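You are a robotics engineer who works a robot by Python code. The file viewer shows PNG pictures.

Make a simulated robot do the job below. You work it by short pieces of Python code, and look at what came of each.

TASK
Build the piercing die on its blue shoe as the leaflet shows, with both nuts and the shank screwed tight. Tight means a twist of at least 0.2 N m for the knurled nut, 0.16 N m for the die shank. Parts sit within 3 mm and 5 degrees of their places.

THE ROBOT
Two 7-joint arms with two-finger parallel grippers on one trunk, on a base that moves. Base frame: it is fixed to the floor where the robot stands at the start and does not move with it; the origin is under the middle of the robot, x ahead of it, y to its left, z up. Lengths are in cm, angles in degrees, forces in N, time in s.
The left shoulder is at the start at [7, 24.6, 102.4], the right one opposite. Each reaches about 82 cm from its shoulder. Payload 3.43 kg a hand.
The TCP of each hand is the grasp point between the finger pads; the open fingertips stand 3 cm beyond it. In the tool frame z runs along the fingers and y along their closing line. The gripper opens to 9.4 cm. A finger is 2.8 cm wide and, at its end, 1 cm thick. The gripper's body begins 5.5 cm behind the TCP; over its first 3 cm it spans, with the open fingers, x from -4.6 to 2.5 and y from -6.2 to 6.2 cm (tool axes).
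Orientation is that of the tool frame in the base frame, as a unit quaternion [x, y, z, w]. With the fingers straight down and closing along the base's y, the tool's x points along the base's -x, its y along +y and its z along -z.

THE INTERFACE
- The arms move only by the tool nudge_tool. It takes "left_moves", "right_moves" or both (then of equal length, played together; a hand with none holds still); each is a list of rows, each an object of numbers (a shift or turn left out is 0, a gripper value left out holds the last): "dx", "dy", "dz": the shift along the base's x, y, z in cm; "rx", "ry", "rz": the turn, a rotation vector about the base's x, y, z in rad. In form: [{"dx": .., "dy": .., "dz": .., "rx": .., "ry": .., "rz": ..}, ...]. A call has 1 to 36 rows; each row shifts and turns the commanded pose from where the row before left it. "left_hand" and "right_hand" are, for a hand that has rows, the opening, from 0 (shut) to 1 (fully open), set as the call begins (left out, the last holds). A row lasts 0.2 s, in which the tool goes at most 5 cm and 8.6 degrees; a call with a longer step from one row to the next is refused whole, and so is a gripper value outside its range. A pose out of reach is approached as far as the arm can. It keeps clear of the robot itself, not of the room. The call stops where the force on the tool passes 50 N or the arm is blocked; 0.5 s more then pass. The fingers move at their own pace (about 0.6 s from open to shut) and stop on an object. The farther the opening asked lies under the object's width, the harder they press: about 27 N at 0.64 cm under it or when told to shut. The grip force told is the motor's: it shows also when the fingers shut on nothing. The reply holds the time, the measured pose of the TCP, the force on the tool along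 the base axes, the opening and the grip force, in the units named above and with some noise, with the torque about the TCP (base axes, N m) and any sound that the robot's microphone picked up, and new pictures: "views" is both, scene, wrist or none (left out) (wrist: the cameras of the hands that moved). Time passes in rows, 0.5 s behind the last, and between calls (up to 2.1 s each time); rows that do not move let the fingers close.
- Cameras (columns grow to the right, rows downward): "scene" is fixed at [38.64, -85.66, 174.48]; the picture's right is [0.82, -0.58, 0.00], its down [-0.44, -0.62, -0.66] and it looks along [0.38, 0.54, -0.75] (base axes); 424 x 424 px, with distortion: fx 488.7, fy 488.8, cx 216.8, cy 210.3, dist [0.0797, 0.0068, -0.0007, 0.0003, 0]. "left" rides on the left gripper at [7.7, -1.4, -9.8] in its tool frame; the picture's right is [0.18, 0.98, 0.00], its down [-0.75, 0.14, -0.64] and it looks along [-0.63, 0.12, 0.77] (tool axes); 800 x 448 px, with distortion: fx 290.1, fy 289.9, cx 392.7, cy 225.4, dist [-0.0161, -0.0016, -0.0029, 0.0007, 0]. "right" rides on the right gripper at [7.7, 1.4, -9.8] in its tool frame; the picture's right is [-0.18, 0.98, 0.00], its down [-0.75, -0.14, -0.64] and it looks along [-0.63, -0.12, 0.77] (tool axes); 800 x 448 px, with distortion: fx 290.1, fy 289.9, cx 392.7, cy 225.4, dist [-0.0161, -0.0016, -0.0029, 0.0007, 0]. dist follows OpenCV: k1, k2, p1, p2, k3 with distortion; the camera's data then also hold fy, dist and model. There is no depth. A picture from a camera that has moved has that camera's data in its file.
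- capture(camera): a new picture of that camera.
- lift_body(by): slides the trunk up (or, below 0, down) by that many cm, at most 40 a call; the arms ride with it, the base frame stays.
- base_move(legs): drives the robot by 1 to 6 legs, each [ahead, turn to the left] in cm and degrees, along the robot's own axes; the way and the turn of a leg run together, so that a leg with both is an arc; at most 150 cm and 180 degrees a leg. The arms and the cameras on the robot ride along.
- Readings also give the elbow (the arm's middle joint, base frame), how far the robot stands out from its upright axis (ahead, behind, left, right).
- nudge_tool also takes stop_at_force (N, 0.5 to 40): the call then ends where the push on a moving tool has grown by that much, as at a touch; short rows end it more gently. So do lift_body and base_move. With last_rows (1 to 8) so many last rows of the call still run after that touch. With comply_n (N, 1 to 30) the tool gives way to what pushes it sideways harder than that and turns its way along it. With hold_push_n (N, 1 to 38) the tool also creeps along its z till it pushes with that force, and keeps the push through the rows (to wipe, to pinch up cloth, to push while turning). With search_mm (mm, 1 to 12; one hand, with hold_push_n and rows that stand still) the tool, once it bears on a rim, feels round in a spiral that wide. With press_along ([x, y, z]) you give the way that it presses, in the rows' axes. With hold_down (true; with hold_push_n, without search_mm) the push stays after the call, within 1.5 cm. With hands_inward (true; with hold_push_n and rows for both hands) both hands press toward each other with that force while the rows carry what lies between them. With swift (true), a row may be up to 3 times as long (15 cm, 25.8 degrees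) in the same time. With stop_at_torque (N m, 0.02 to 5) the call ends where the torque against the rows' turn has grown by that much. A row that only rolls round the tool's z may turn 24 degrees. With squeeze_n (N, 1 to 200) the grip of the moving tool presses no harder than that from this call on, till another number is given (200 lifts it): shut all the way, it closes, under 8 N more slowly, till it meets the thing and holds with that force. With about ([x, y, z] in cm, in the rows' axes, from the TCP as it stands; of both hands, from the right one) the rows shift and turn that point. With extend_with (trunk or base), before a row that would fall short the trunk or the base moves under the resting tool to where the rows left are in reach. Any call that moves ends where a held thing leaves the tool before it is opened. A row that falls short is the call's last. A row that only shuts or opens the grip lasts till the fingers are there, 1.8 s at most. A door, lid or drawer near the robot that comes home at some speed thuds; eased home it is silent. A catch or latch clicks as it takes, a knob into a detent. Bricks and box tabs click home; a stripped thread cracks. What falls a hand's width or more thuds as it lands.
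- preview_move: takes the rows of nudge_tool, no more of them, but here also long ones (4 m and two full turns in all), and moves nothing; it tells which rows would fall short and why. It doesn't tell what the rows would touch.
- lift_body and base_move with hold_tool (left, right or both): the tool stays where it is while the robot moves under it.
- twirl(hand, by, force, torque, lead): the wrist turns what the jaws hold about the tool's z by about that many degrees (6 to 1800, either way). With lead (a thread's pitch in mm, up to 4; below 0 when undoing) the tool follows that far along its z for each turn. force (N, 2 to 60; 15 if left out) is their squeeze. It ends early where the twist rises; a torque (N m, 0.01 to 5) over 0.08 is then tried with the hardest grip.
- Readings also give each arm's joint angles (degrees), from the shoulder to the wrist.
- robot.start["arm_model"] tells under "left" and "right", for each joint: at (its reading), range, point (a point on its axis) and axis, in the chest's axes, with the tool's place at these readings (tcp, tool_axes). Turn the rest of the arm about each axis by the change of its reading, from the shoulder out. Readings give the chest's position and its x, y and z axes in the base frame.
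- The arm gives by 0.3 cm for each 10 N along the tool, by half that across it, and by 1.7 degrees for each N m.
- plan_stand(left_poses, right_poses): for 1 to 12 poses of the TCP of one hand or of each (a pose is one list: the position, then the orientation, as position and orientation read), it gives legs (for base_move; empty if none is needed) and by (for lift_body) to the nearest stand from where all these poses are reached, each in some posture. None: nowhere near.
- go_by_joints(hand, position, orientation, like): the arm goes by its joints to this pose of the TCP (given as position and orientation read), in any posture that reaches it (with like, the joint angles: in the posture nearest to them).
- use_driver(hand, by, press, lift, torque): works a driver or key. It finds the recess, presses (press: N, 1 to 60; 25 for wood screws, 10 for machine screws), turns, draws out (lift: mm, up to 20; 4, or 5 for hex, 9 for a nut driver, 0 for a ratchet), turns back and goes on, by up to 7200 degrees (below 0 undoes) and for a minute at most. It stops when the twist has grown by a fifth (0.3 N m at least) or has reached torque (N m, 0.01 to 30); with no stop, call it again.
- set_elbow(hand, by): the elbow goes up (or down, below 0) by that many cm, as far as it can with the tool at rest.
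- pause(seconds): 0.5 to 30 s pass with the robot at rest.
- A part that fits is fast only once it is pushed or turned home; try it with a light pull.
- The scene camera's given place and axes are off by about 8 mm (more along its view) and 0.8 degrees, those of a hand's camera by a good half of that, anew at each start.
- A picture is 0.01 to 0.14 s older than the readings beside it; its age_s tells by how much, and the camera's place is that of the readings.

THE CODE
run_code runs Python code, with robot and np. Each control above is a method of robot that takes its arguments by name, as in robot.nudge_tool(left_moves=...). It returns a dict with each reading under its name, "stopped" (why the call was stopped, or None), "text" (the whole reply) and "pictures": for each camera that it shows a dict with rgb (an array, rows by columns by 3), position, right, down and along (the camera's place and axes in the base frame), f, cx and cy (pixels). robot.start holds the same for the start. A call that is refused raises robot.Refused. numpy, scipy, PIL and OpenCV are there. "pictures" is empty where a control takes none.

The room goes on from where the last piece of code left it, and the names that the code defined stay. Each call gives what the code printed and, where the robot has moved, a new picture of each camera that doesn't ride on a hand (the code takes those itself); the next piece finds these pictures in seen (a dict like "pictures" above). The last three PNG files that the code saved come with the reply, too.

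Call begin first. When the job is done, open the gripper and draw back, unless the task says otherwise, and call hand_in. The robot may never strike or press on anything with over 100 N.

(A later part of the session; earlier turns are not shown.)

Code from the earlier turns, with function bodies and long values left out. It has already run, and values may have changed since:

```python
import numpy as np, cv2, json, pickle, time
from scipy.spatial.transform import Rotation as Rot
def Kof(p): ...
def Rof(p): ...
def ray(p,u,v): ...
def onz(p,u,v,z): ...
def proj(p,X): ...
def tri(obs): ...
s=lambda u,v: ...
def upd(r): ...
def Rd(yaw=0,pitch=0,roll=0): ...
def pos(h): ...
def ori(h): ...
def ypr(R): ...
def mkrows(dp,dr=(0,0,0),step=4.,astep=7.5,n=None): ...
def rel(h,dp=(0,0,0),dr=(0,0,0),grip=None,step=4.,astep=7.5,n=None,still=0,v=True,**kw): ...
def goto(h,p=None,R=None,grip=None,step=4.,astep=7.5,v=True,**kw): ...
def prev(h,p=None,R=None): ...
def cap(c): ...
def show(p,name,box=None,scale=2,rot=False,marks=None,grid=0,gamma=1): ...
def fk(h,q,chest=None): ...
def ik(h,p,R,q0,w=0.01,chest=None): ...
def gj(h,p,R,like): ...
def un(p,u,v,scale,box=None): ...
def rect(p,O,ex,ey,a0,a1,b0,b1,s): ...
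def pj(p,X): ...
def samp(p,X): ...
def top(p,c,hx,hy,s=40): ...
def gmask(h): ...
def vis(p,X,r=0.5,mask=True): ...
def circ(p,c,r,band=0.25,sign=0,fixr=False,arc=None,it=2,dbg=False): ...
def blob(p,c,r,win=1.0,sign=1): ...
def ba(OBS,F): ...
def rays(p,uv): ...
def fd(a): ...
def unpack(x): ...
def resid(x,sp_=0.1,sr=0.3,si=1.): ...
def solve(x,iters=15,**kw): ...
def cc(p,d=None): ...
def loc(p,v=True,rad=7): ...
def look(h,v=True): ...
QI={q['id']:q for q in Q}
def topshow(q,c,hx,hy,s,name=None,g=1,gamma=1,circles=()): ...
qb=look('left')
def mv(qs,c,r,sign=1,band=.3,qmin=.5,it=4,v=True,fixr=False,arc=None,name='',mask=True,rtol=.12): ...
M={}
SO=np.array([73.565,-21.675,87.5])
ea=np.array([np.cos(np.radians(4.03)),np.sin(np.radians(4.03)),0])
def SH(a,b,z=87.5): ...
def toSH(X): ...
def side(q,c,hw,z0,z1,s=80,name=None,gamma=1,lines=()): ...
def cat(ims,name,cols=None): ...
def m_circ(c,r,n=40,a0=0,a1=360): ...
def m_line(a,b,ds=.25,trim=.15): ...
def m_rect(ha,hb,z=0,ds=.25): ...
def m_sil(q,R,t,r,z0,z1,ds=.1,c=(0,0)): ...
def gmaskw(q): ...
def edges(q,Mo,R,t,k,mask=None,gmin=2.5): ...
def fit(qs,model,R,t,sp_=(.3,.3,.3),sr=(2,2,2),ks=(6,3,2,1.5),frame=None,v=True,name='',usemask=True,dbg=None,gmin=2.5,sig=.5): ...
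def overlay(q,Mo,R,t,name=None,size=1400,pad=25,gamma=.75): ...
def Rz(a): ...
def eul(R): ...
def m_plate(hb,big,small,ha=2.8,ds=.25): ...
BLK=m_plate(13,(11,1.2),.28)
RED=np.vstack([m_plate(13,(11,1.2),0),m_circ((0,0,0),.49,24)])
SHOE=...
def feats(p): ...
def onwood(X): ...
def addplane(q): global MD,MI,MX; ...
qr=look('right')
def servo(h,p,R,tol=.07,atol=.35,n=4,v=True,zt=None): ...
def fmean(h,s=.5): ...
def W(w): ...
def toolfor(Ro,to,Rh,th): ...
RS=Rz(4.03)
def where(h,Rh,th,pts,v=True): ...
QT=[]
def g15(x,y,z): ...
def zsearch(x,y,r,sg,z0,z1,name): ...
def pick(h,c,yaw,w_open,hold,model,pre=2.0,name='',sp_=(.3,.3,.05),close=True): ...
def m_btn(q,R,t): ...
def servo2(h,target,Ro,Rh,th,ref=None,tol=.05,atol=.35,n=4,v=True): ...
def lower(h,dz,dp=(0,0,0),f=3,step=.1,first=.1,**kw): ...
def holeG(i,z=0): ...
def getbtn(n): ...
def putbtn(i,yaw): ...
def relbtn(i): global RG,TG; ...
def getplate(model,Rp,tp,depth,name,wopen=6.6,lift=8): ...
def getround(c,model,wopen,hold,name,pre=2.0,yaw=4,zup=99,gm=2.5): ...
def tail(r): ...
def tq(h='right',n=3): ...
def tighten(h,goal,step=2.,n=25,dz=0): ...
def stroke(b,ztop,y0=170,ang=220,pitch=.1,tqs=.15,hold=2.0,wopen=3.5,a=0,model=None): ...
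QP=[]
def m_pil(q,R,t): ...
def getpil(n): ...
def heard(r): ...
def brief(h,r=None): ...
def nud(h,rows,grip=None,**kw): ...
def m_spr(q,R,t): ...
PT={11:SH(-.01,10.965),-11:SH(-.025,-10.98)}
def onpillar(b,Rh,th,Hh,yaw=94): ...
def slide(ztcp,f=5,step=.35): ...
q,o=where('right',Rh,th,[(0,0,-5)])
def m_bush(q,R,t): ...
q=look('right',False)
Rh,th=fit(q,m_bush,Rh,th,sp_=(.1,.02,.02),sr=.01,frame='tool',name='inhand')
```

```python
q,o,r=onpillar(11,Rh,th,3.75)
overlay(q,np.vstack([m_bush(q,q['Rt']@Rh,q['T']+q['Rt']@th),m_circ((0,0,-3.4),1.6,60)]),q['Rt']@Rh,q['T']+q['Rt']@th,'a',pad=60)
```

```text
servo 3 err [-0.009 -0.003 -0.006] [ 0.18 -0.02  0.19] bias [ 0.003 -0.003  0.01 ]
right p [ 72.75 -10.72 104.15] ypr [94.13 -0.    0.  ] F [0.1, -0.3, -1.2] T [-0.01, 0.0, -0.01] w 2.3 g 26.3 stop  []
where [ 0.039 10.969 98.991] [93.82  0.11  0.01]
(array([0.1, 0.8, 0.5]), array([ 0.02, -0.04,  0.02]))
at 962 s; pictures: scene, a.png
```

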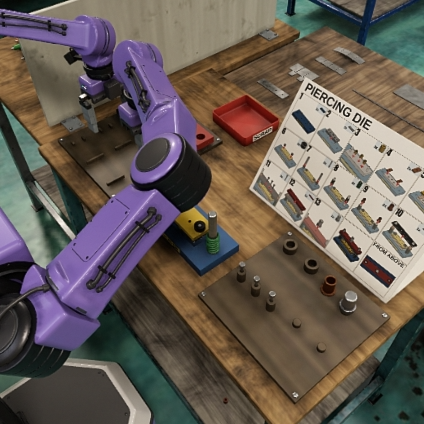

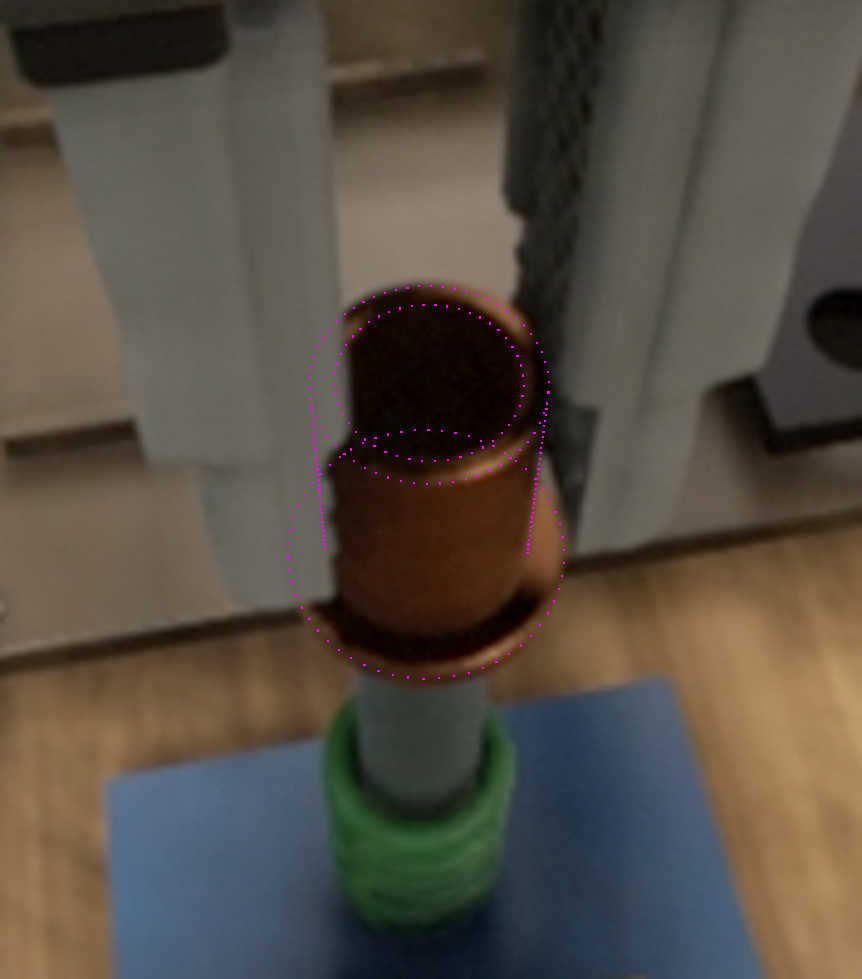

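```python
r=slide(98.05,step=.25)
q,o=where('right',Rh,th,[(0,0,-3.75)])
assert o[0][2]<93.4
rel('right',grip=W(3.8),still=3,v=False)
rel('right',[0,0,7],step=2,still=1,v=False,stop_at_force=6)
q=look('right',False);fit(q,m_bush,np.eye(3),SH(0,10.97,96.6),sp_=(.05,.05,.3),sr=.01,name='bushL')
goto('right',[78,-42,106],Rd(30),step=3,v=False)
goto('right',[86,-53,101],Rd(4),step=3,v=False)
Rh,th=getround(M['u2if'],m_bush,3.4,1.5,'u2',pre=2.5)
rel('right',[0,0,7],step=1.2,still=2)
q=look('right',False);Rh,th=fit(q,m_bush,Rh,th,sp_=(.1,.02,.02),sr=.01,frame='tool',name='inhand');print(eul(Rh))
goto('right',[84,-50,104],step=3,v=False)
q,o,r=onpillar(-11,Rh,th,3.75)
overlay(q,np.vstack([m_bush(q,q['Rt']@Rh,q['T']+q['Rt']@th),m_circ((0,0,-3.4),1.6,60)]),q['Rt']@Rh,q['T']+q['Rt']@th,'a',pad=60)
```

```text
right p [ 72.71 -10.78  98.17] ypr [94.13  0.08 -0.08] F [0.8, 0.2, 0.6] T [0.01, -0.02, 0.0] w 2.3 g 27.0 stop stopped in row 25 (right hand): the force on the tool change []
where [ 0.018 10.999 93.002] [93.81  0.12 -0.  ]
bushL t [ 72.802 -10.739  96.84 ] n 92 / 165 med 0.55 moved [ 0.008 -0.007  0.24 ] [-0. -0.  0.] sd [0.008 0.03  0.078]
u2 t [ 88.637 -54.139  89.928] n 113 / 170 med 0.23 moved [-0.036  0.009  0.022] [ 0. -0.  0.] sd [0.014 0.005 0.026]
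right p [ 88.75 -54.14  91.45] ypr [ 3.67 -0.11  0.  ] F [0.9, 0.2, 0.6] T [-0.02, 0.0, -0.03] w 3.42 g 0.2 stop  []
u2 t [ 88.71  -54.229  89.957] n 104 / 170 med 0.46 moved [ 0.074 -0.09   0.029] [-0.  0.  0.] sd [0.016 0.005 0.025]
in tool [ 0.012 -0.016  1.643]
right p [ 88.75 -54.13  91.43] ypr [ 3.78  0.11 -0.  ] F [0.0, 0.4, -0.9] T [-0.01, 0.02, 0.0] w 2.29 g 27.5 stop  []
gripped t [-0.007  0.03   1.645] n 49 / 79 med 0.39 moved [ 0.018  0.01  -0.002] [ 0. -0.  0.] sd [0.013 0.008 0.019]
right p [ 88.7  -54.19  98.58] ypr [ 3.78  0.11 -0.  ] F [0.4, 1.1, -0.5] T [0.01, -0.03, -0.03] w 2.29 g 27.1 stop  []
inhand t [0.    0.035 1.646] n 47 / 74 med 0.23 moved [-0.007  0.005 -0.001] [ 0. -0.  0.] sd [0.013 0.008 0.019]
[179.7   -0.03 179.94]
servo 1 err [-0.008 -0.012 -0.029] [ 0.09 -0.06 -0.18] bias [-0.017  0.016 -0.008]
right p [ 74.28 -32.67 104.37] ypr [93.89 -0.24  0.09] F [0.0, 0.1, -0.5] T [-0.01, 0.04, -0.01] w 2.29 g 27.0 stop  []
where [  0.006 -10.981  98.907] [94.17  0.09  0.05]
(array([ 0.8,  0. , -0.3]), array([0.03, 0.03, 0.01]))
at 996 s; pictures: scene, a.png
```

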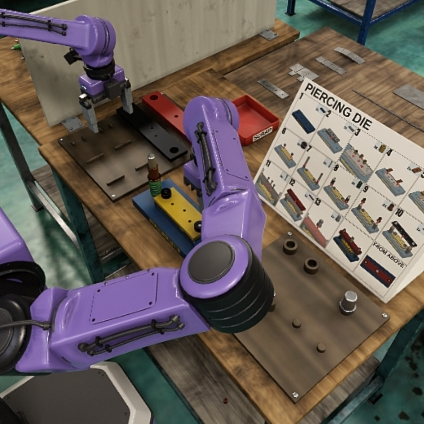

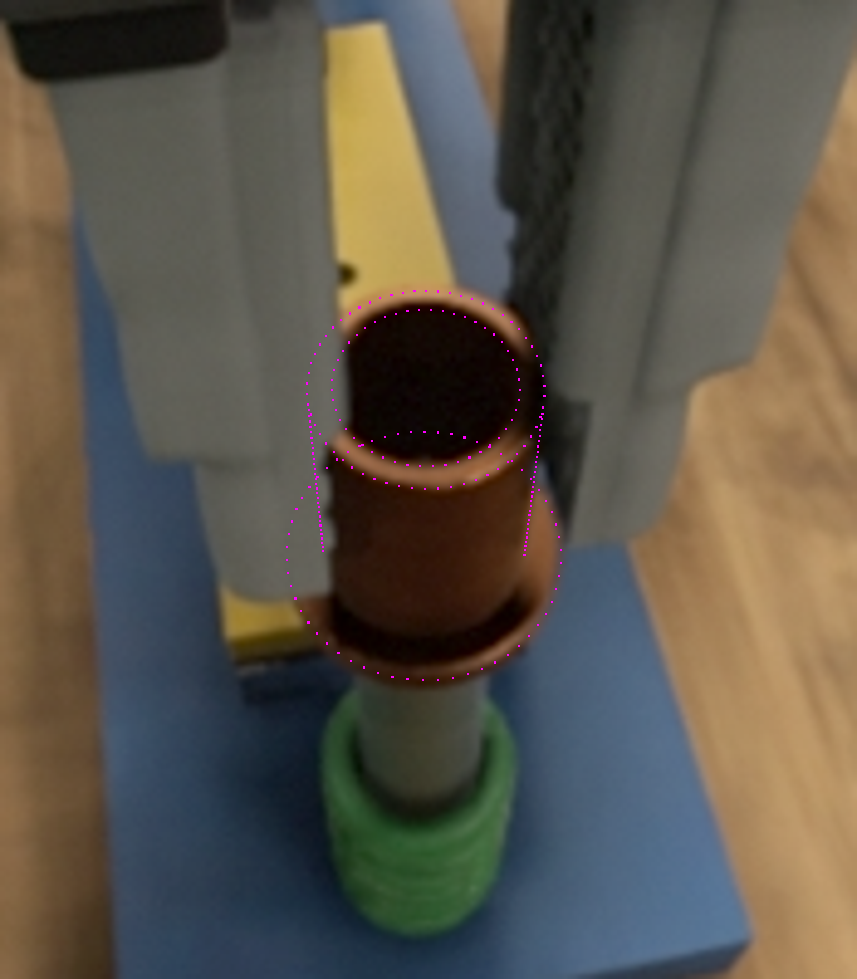

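```python
r=slide(98.2,step=.25)
q,o=where('right',Rh,th,[(0,0,-3.75)])
assert o[0][2]<93.4
rel('right',grip=W(3.8),still=3,v=False)
rel('right',[0,0,7],step=2,still=1,v=False,stop_at_force=6)
goto('right',[64,-26,105],Rd(4,10),grip=1,step=3,v=False)
goto('right',[62,-22,100],Rd(4,30),step=3,still=3);q=look('right')
show(q,'a',rot=True)
cat([side(q,SH(0,b),2.5,86,101,65,gamma=.7) for b in(11,-11)],'b')
BU={}
for b in(11,-11):BU[b]=fit(q,m_bush,np.eye(3),SH(0,b*.9986,96.75),sp_=(.05,.05,.3),sr=.01,name='bush')[1]
```

```text
right p [ 74.17 -32.78  98.34] ypr [93.89 -0.16  0.01] F [1.5, 0.6, 1.1] T [0.03, -0.04, 0.0] w 2.29 g 27.1 stop  []
where [ -0.017 -10.981  92.98 ] [94.18  0.02 -0.1 ]
right p [ 62.04 -22.03 100.07] ypr [ 4.32 29.9  -0.21] F [-0.7, 0.0, 0.1] T [-0.03, 0.01, 0.03] w 9.36 g 0.0 stop  []
loc 292 n 64 / 93 med 0.49 d [-0.    -0.009  0.018] [-0.05 -0.01 -0.06]
bush t [ 72.793 -10.718  96.75 ] n 0 / 0 med None moved [0. 0. 0.] [0. 0. 0.] sd [0.05 0.05 0.3 ]
bush t [ 74.337 -32.632  96.75 ] n 0 / 0 med None moved [0. 0. 0.] [0. 0. 0.] sd [0.05 0.05 0.3 ]
at 1010 s; pictures: scene, a.png, b.png
```

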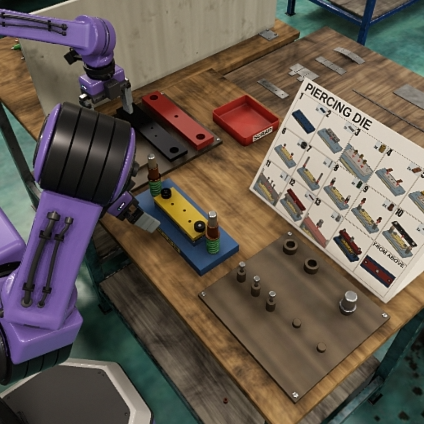

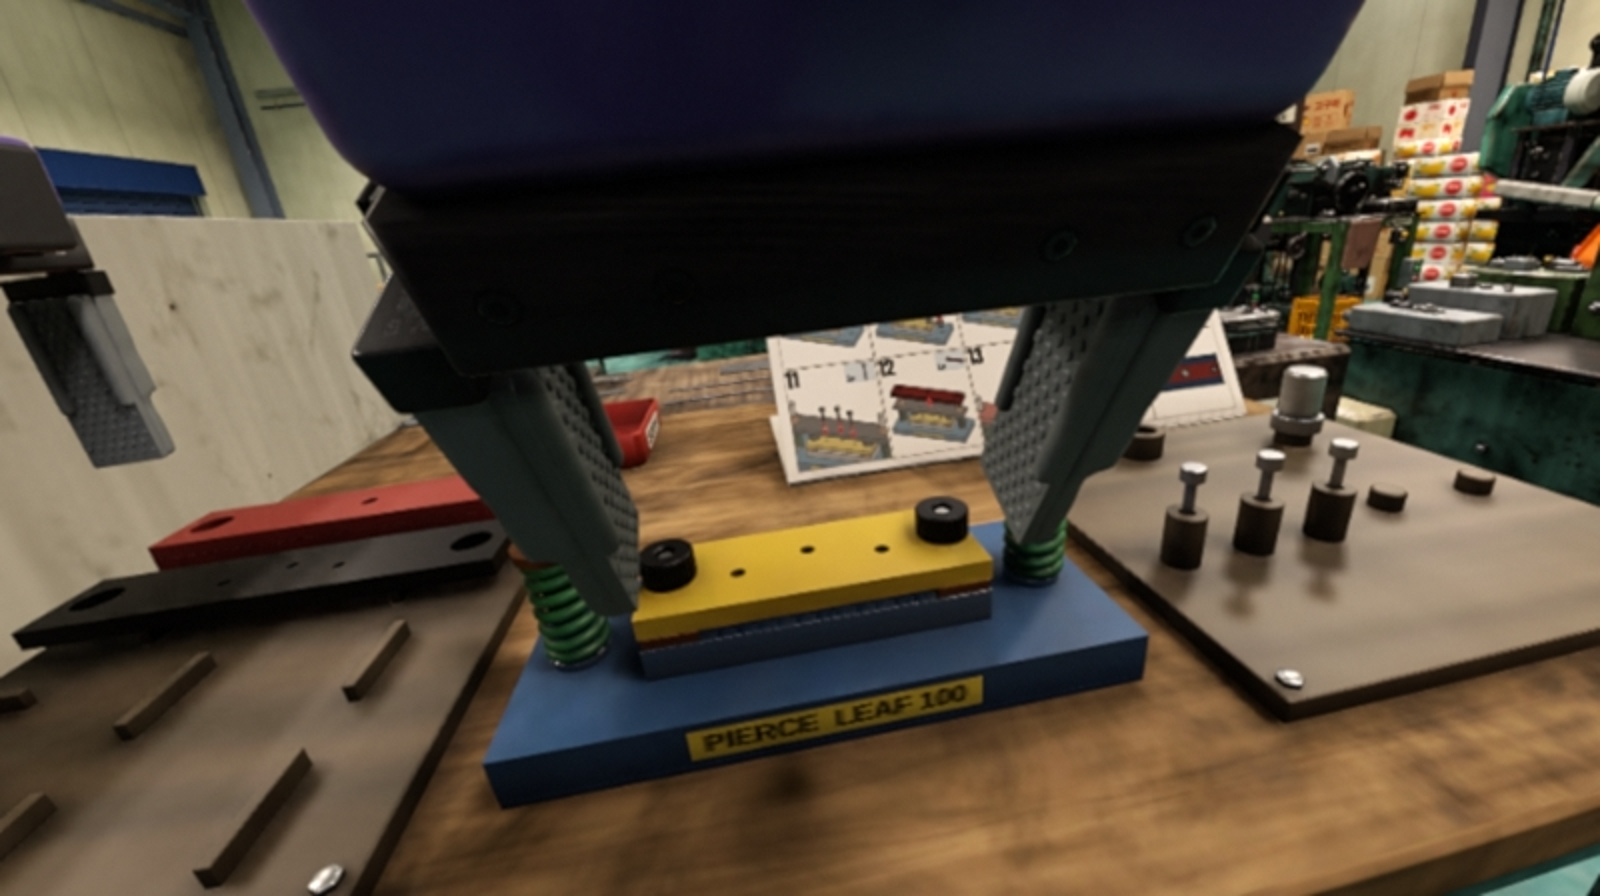

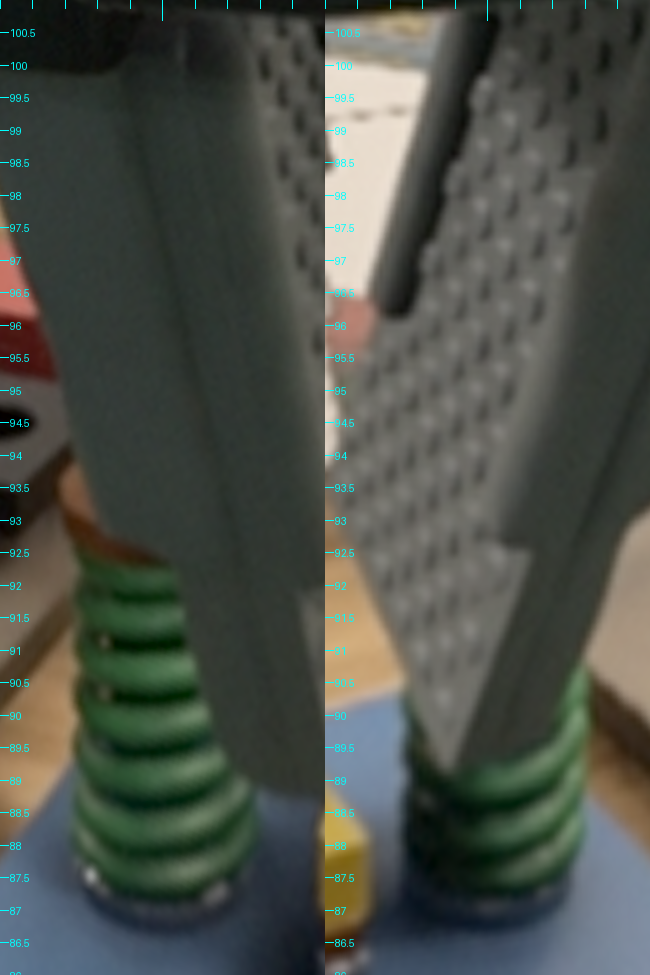

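```python
rel('right',grip=0.02,still=5,v=False);q=look('right')
show(q,'a',rot=True,scale=3,box=(150,0,650,300))
for b in(11,-11):BU[b]=fit(q,m_bush,np.eye(3),SH(0,b*.9986,96.75),sp_=(.05,.05,.3),sr=.01,name='bush')[1];print(toSH(BU[b]))
cat([side(q,SH(0,b),2.5,86,101,65,gamma=.7) for b in(11,-11)],'b')
Rk,tk=fit([QI[33],QI[46],qb,QI[20],QI[37]],BLK,Rz(4.03),[83.33,10.26,88.43],sr=.5,name='blk',dbg='c');print(eul(Rk))
Rr,tr_=fit([QI[33],QI[46],QI[39],QI[40],QI[20],QI[37]],RED,Rz(4.03),[91.54,10.05,89.11],sr=.5,name='red');print(eul(Rr))
```

```text
loc 293 n 46 / 77 med 0.51 d [ 0.025 -0.046 -0.073] [ 0.02  0.02 -0.03]
bush t [ 72.791 -10.688  96.711] n 89 / 169 med 0.55 moved [-0.002  0.03  -0.039] [ 0.  0. -0.] sd [0.043 0.022 0.019]
[ 0.    11.015 96.711]
bush t [ 74.332 -32.652  96.67 ] n 112 / 165 med 0.32 moved [-0.005 -0.019 -0.08 ] [ 0. -0.  0.] sd [0.043 0.021 0.019]
[ -0.007 -11.003  96.67 ]
blk t [83.321 10.266 88.429] n 1172 / 1373 med 0.19 moved [-0.009  0.006 -0.001] [ 0.2  -0.27  0.07] sd [0.004 0.004 0.005]
[ 4.1  -0.27  0.2 ]
red t [91.531 10.055 89.097] n 894 / 957 med 0.12 moved [-0.008  0.006 -0.013] [-0.   -0.01 -0.03] sd [0.006 0.006 0.008]
[ 4.   -0.01 -0.  ]
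at 1012 s; pictures: scene, a.png, b.png, c.png
```

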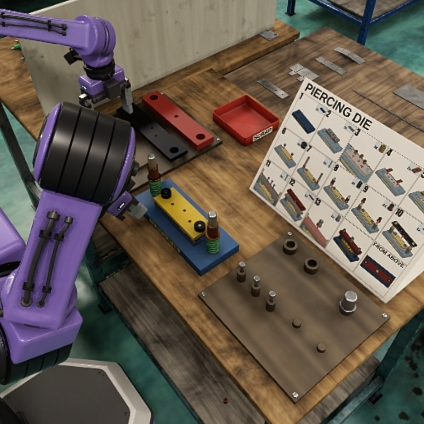

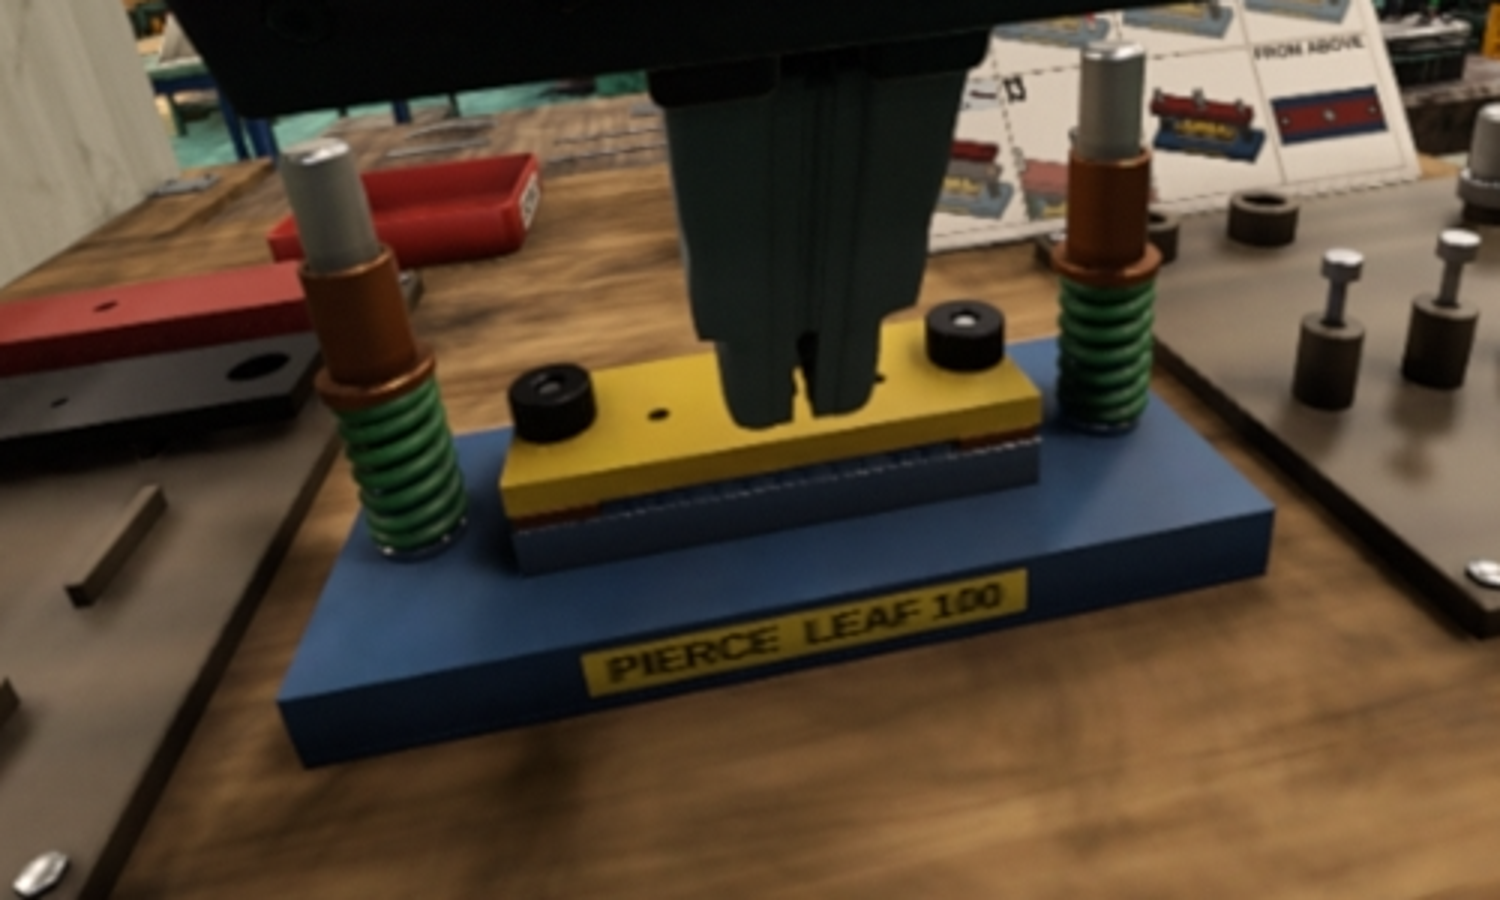

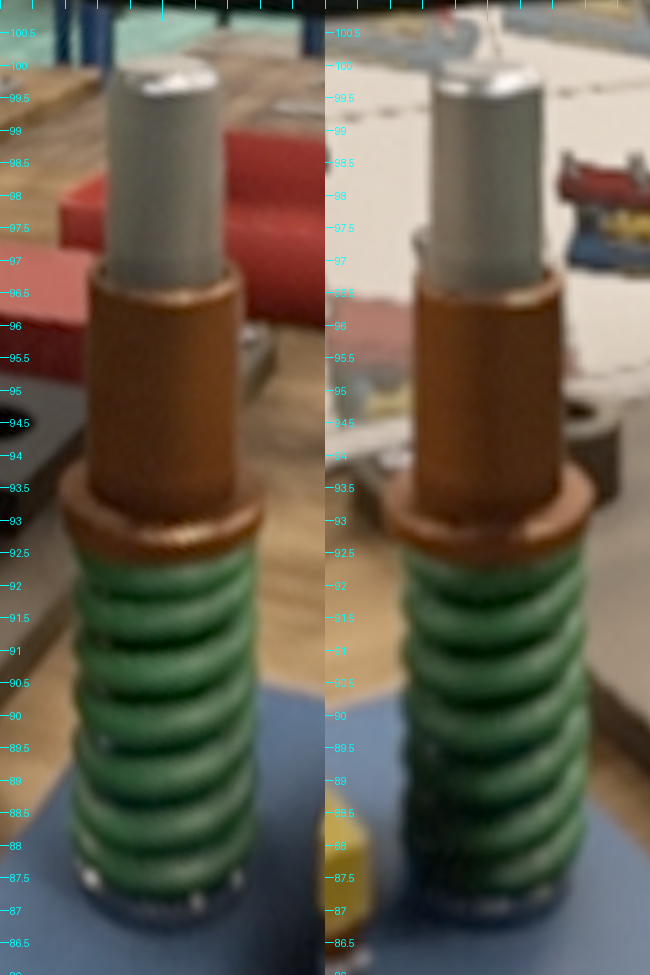

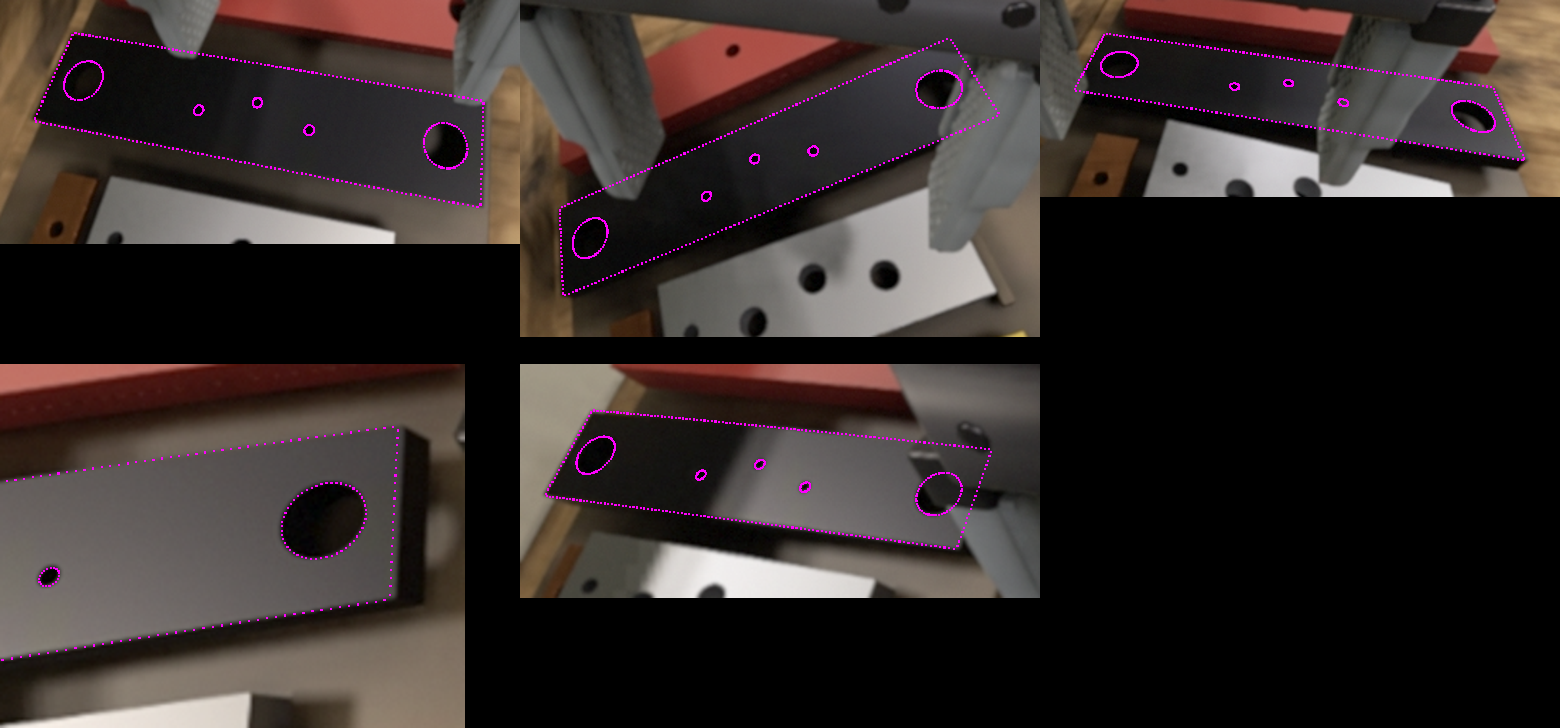

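```python
goto('right',[59,-24,102],Rd(4,28),step=3,v=False)
Rh,th=getplate(BLK,Rz(4.08),tk,1.05,'blk')
```

```text
loc 294 n 3 / 7 med 1.56 d [-0.035  0.065 -0.022] [0.   0.02 0.03]
blk t [83.414 10.246 88.273] n 189 / 199 med 0.18 moved [ 0.091 -0.027 -0.157] [-0.01  0.02 -0.12] sd [0.004 0.017 0.021]
[ 3.96  0.02 -0.01]
left p [83.37 10.43 90.22] ypr [-85.87   0.07  -0.25] F [-1.1, -0.6, 0.3] T [0.03, 0.01, 0.03] w 6.57 g 0.0 stop  []
left p [83.32 10.45 90.2 ] ypr [-85.87  -0.01  -0.16] F [-0.7, -0.6, 0.7] T [-0.01, 0.29, 0.01] w 5.62 g 27.2 stop  []
loc: few matches 4
inhand t [-0.137  0.024  1.908] n 108 / 115 med 0.13 moved [-0.124 -0.217  0.053] [0.02 0.01 0.09] sd [0.005 0.025 0.021]
[  90.08    0.13 -179.95]
left p [83.27 10.3  91.73] ypr [-85.87   0.07  -0.41] F [-0.1, -0.4, -13.2] T [0.0, 0.02, -0.04] w 5.59 g 27.0 stop  []
(array([ -0.1,  -0.4, -13.5]), array([0.02, 0.01, 0.03]))
loc: few matches 5
inhand t [-0.163  0.03   1.925] n 120 / 125 med 0.16 moved [ 0.006 -0.026 -0.016] [ 0.13 -0.03  0.03] sd [0.005 0.024 0.021]
[  90.05    0.15 -179.81]
at 1022 s; pictures: scene, a.png
```

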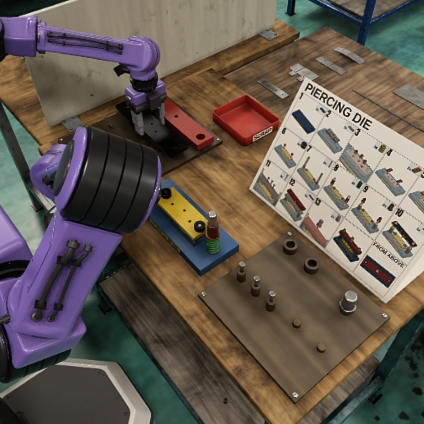

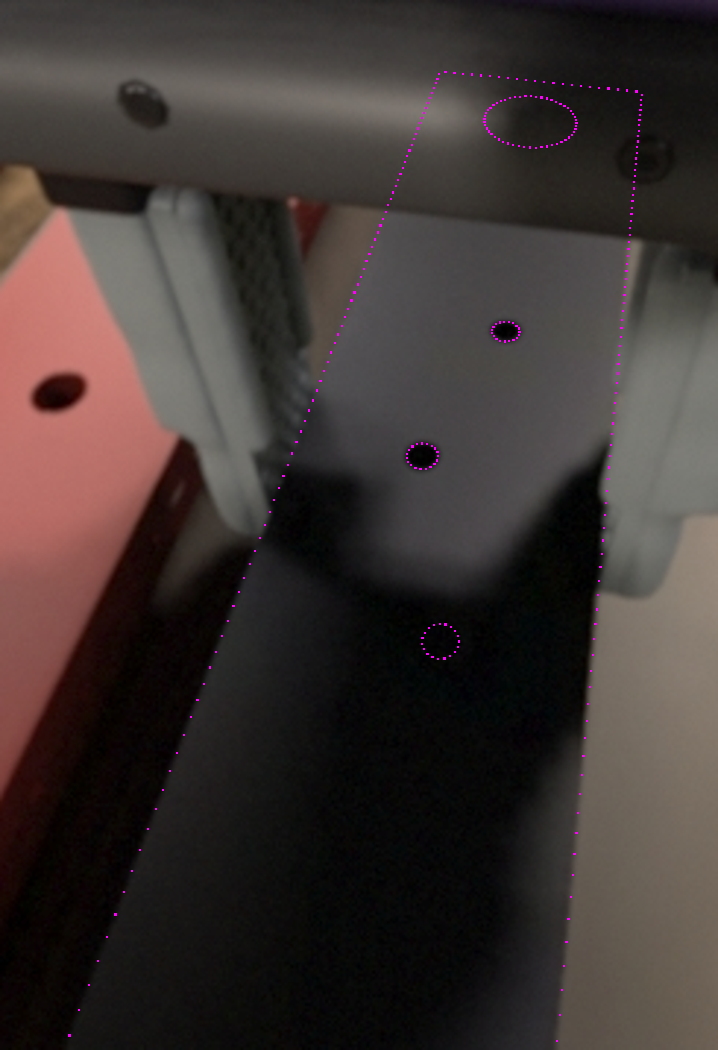

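```python
rel('left',[0,0,105.5-pos('left')[2]],step=1.5,v=False)
T,Rt=toolfor(RS,SH(0,0,103.5),Rh,th)
goto('left',T,Rt,step=2,still=2)
goto('right',[58,-24,106],Rd(4,25),step=3,still=3,v=False)
ql=look('left');qr_=look('right')
Rw,tw=fit([ql,qr_],BLK,ql['Rt']@Rh,ql['T']+ql['Rt']@th,sp_=(.1,.2,.1),sr=(.5,.3,.3),name='both',dbg='a');print(toSH(tw),eul(Rw))
print(ql['Rt'].T@(tw-ql['T']),eul(ql['Rt'].T@Rw));show(qr_,'b',rot=True)
```

```text
left p [ 73.46 -21.57 105.52] ypr [-85.7    0.15  -0.33] F [1.0, 0.2, -13.5] T [-0.01, -0.03, -0.03] w 5.59 g 27.2 stop  []
loc 297 n 276 / 345 med 0.34 d [-0.036  0.097  0.016] [-0.02  0.15  0.01]
loc 298 n 59 / 96 med 0.52 d [-0.015 -0.024 -0.029] [-0.04 -0.04  0.07]
both t [ 73.506 -21.691 103.585] n 236 / 315 med 0.23 moved [-0.018  0.026  0.026] [0.02 0.18 0.11] sd [0.006 0.011 0.008]
[ -0.06   -0.012 103.585] [4.25 0.3  0.07]
[-0.138  0.012  1.899] [  89.94   -0.02 -179.79]
at 1030 s; pictures: scene, a.png, b.png
```

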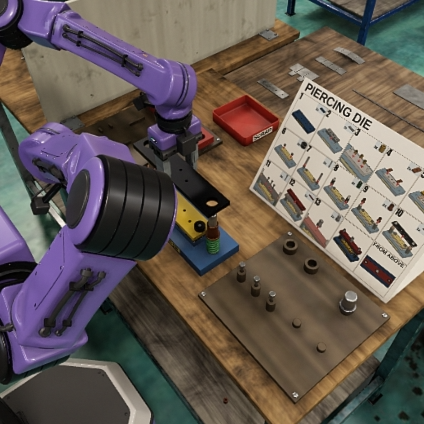

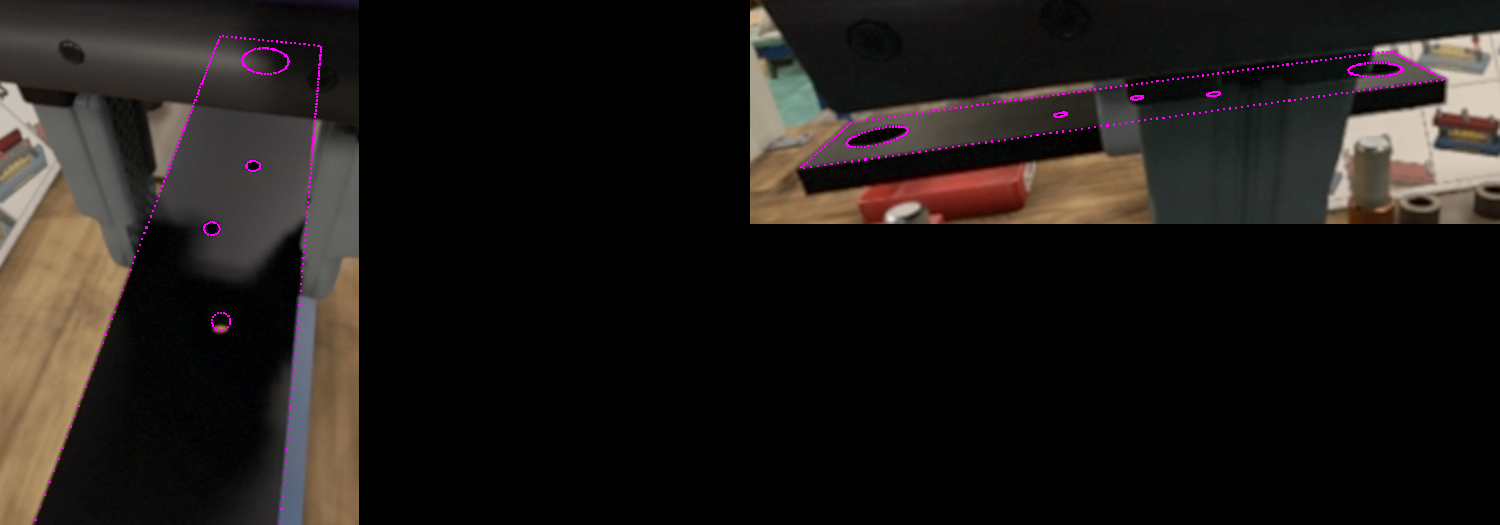

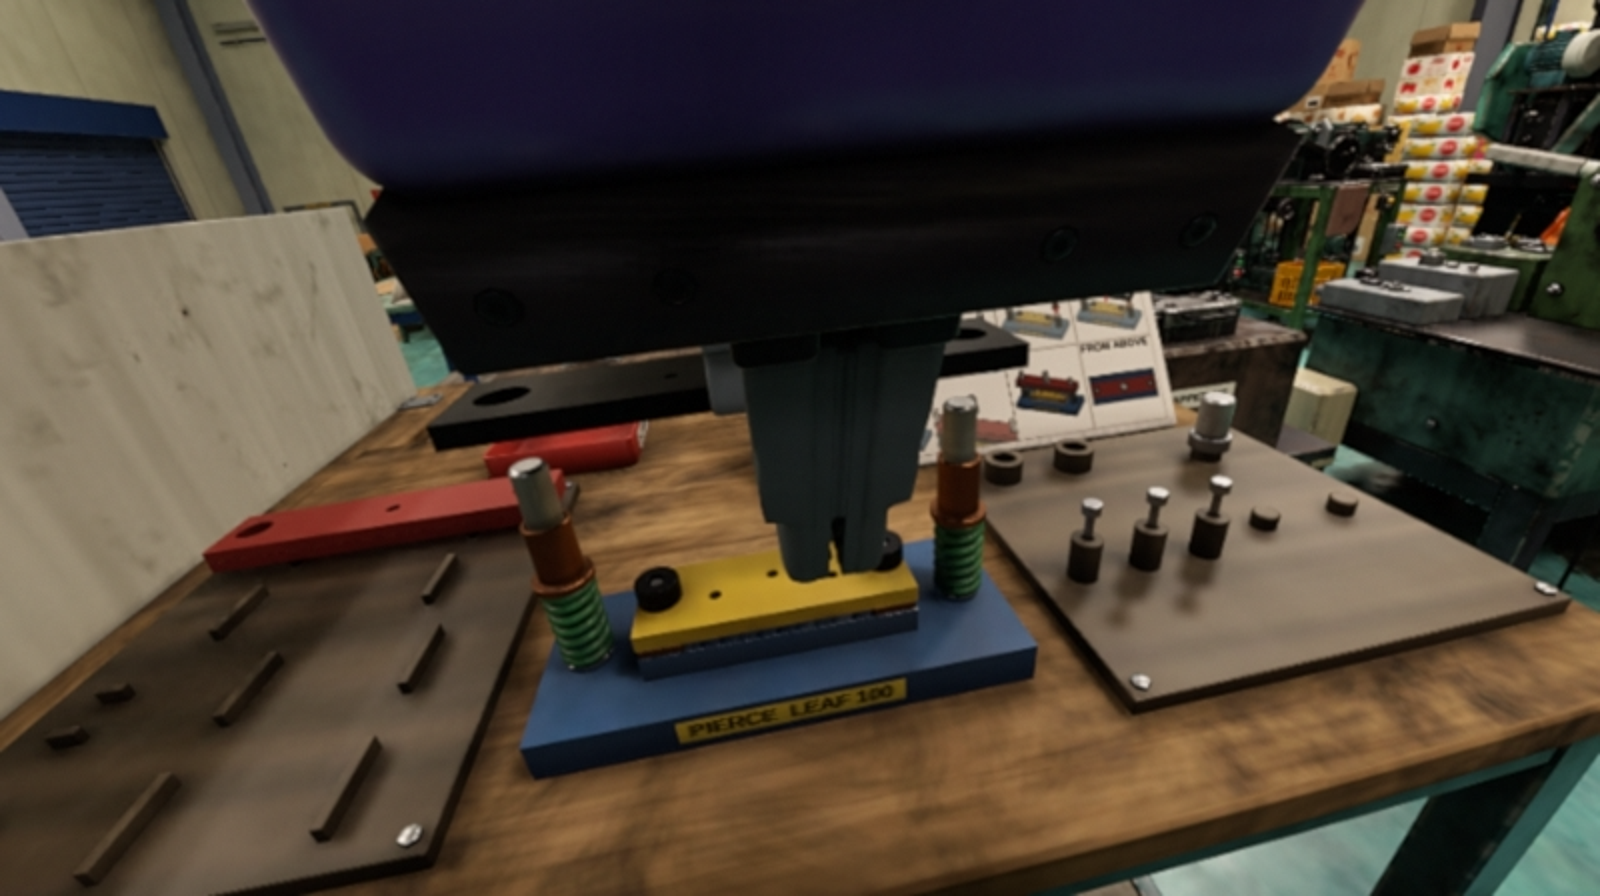

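```python
Rh=ql['Rt'].T@Rw;th=ql['Rt'].T@(tw-ql['T'])
T,Rt=toolfor(RS,SH(-.01,0,98.25),Rh,th);dp=T-ql['T'];dr=Rot.from_matrix(Rt@ql['Rt'].T).as_rotvec()
r=nud('left',mkrows([dp[0],dp[1],-.3],dr,n=1)+mkrows([0,0,dp[2]+.3],step=.35),stop_at_force=4);brief('left',r)
assert not r['stopped']
def both(model,dbg=None):
    global Rh,th
    ql=look('left',False);qr_=look('right',False)
    Rw,tw=fit([ql,qr_],model,ql['Rt']@Rh,ql['T']+ql['Rt']@th,sp_=(.05,.1,.1),sr=(.3,.2,.2),name='both',dbg=dbg,v=False)
    print('holes',toSH(tw+Rw@[0,11,0]),toSH(tw+Rw@[0,-11,0]),eul(Rw));return ql,qr_,Rw,tw
for i in range(5):
    ql,qr_,Rw,tw=both(BLK,'a')
    dp=SH(-.01,0,98.25)-tw;dr=Rot.from_matrix(RS@Rw.T).as_rotvec()
    if np.linalg.norm(dp[:2])<.05 and abs(np.degrees(dr[2]))<.13 and np.degrees(np.linalg.norm(dr))<.4:break
    if i<4:rel('left',dp,dr,still=2,v=False)
print(fmean('left'))
r=nud('left',mkrows([dp[0],dp[1],-.1],dr,n=1)+mkrows([0,0,-1.1],step=.07),stop_at_force=6);brief('left',r)
ql,qr_,Rw,tw=both(BLK,'a');print(fmean('left'))
```

```text
left p [ 73.44 -21.4  100.01] ypr [-86.27   0.17   0.32] F [-0.2, -0.7, -12.9] T [0.04, -0.04, 0.01] w 5.59 g 27.2 stop  []
holes [ 0.093 11.068 98.164] [ -0.089 -10.932  98.107] [ 3.55 -0.24  0.15]
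holes [ 0.007 11.038 98.245] [  0.004 -10.962  98.33 ] [ 4.02  0.06 -0.22]
(array([  0.4,  -0.5, -12.1]), array([0.01, 0.02, 0.01]))
left p [ 73.43 -21.63  98.9 ] ypr [-85.7    0.01   0.32] F [0.2, -0.9, -12.3] T [-0.01, 0.04, 0.0] w 5.59 g 27.0 stop  []
holes [-0.02  11.007 97.122] [  0.022 -10.993  97.027] [4.14 0.04 0.25]
(array([ -0.2,  -0.3, -12.1]), array([ 0.  , -0.02,  0.  ]))
at 1040 s; pictures: scene, a.png
```

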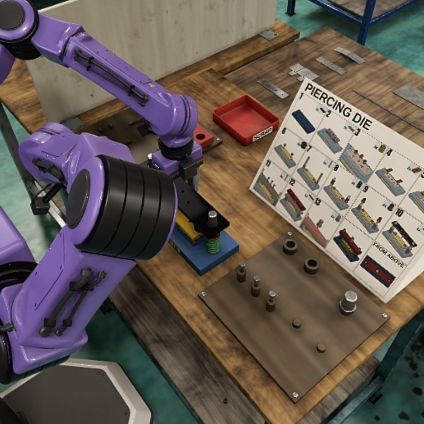

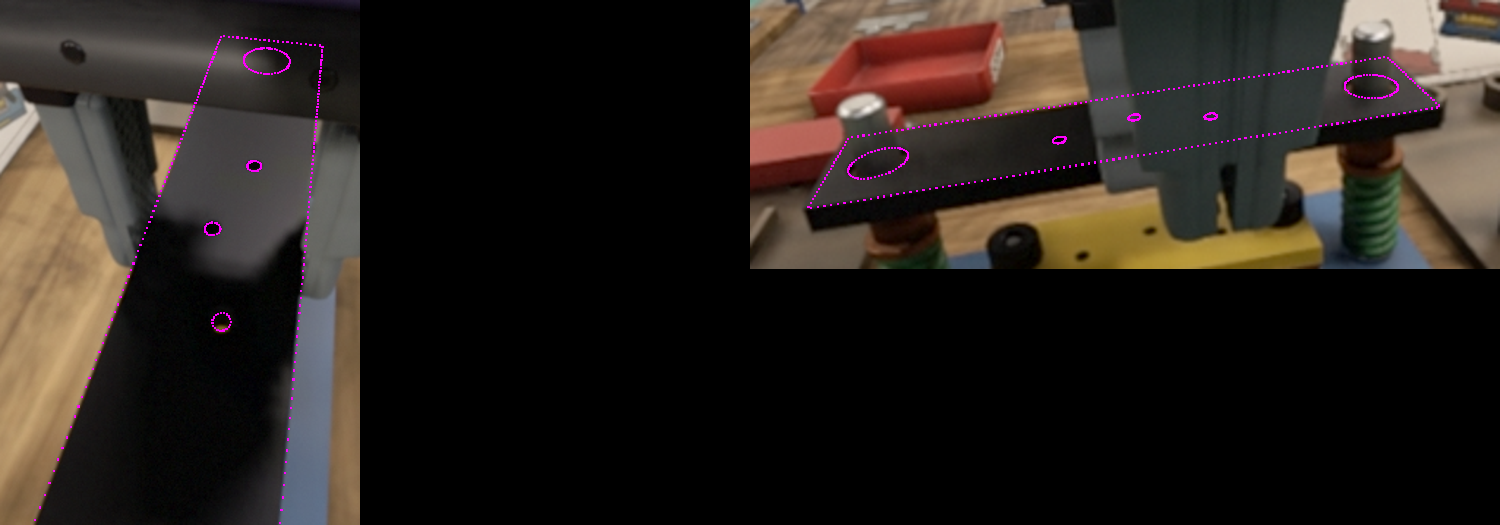

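```python
dr=Rot.from_matrix(RS@Rw.T).as_rotvec()
r=nud('left',mkrows([0,0,-.1],dr*.8,n=1)+mkrows([0,0,-2.9],step=.1),stop_at_force=12);brief('left',r)
ql,qr_,Rw,tw=both(BLK,'a');print(fmean('left'))
```

```text
left p [ 73.46 -21.66  96.66] ypr [-86.03   0.01   0.16] F [0.3, -0.8, -9.5] T [-0.01, 0.04, -0.02] w 5.59 g 27.3 stop stopped in row 30 (left hand): the force on the tool changed []
holes [-0.05  11.015 94.706] [ -0.054 -10.985  94.645] [4.02 0.06 0.16]
(array([  1.1,  -0.6, -10. ]), array([-0.08,  0.05, -0.01]))
at 1047 s; pictures: scene, a.png
```

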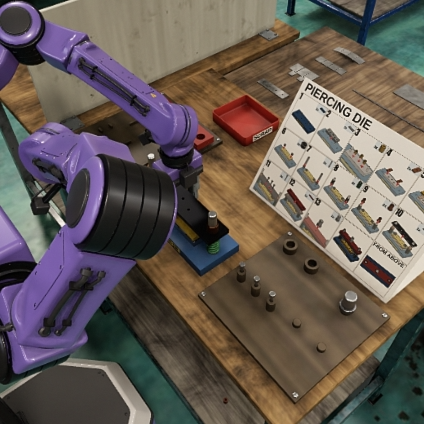

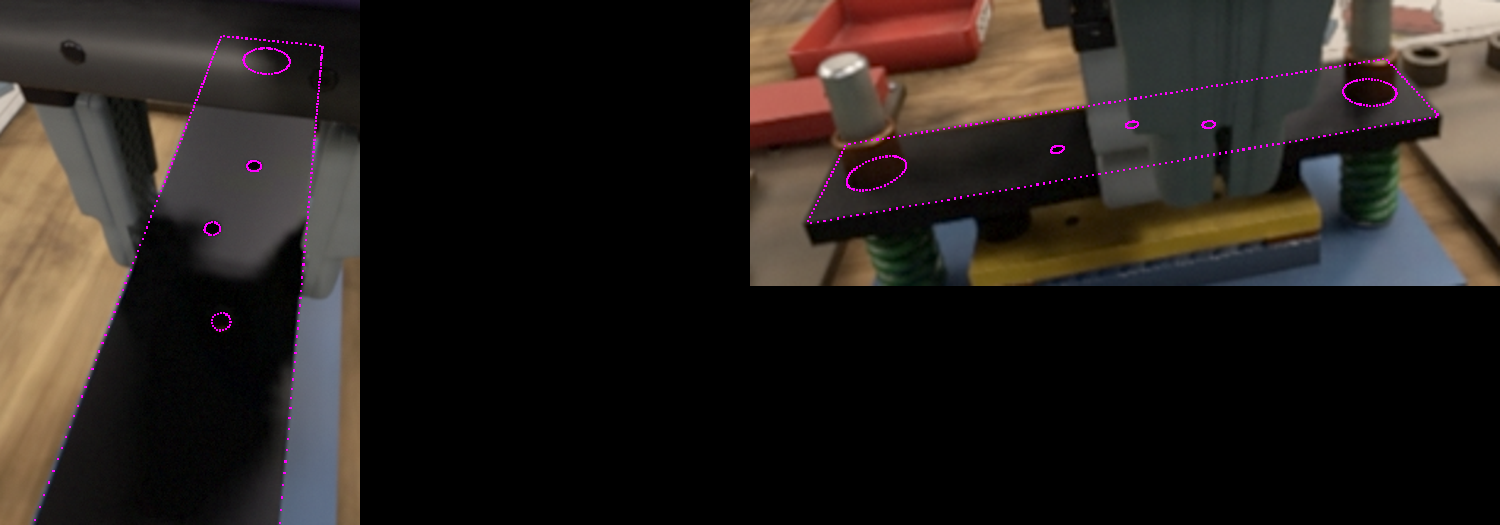

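```python
r=rel('left',.06*ea+[0,0,.05],still=2)
ql,qr_,Rw,tw=both(BLK)
r=rel('left',[0,0,-.45],step=.08,still=2);print(fmean('left'))
ql,qr_,Rw,tw=both(BLK)
rel('left',grip=W(7.5),still=3,v=False)
rel('left',[0,0,9],step=1.5,still=2,v=False)
ql=look('left');qr_=look('right')
RK,TK=fit([ql,qr_],BLK,RS,SH(0,0,94.6),sp_=(.1,.1,.2),sr=(.5,.3,.3),name='blk',dbg='a');print(toSH(TK),eul(RK))
goto('left',[76,6,106],Rd(-86),step=3,v=False)
```

```text
left p [ 73.5  -21.69  96.66] ypr [-85.87   0.09   0.24] F [-0.1, 0.3, -11.5] T [-0.04, 0.04, 0.0] w 5.59 g 27.2 stop  []
holes [-0.032 10.978 94.715] [  0.002 -11.021  94.641] [4.12 0.09 0.19]
left p [ 73.5  -21.69  96.66] ypr [-85.87  -0.     0.  ] F [-0.1, 0.2, 1.6] T [-0.02, 0.16, -0.04] w 5.59 g 27.2 stop  []
(array([ 0.2, -0.1,  0.9]), array([ 0.01,  0.17, -0.01]))
holes [-0.024 10.964 94.674] [ -0.001 -11.036  94.62 ] [4.09 0.11 0.14]
loc 311 n 332 / 433 med 0.38 d [-0.06   0.234 -0.018] [ 0.06  0.13 -0.01]
loc 312 n 44 / 63 med 0.49 d [-0.047 -0.095 -0.034] [-0.07 -0.01 -0.05]
blk t [ 73.563 -21.662  94.661] n 469 / 562 med 0.16 moved [-0.001  0.013  0.061] [0.18 0.22 0.11] sd [0.004 0.008 0.007]
[-0.001  0.013 94.661] [4.14 0.22 0.18]
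at 1058 s; pictures: scene, a.png
```

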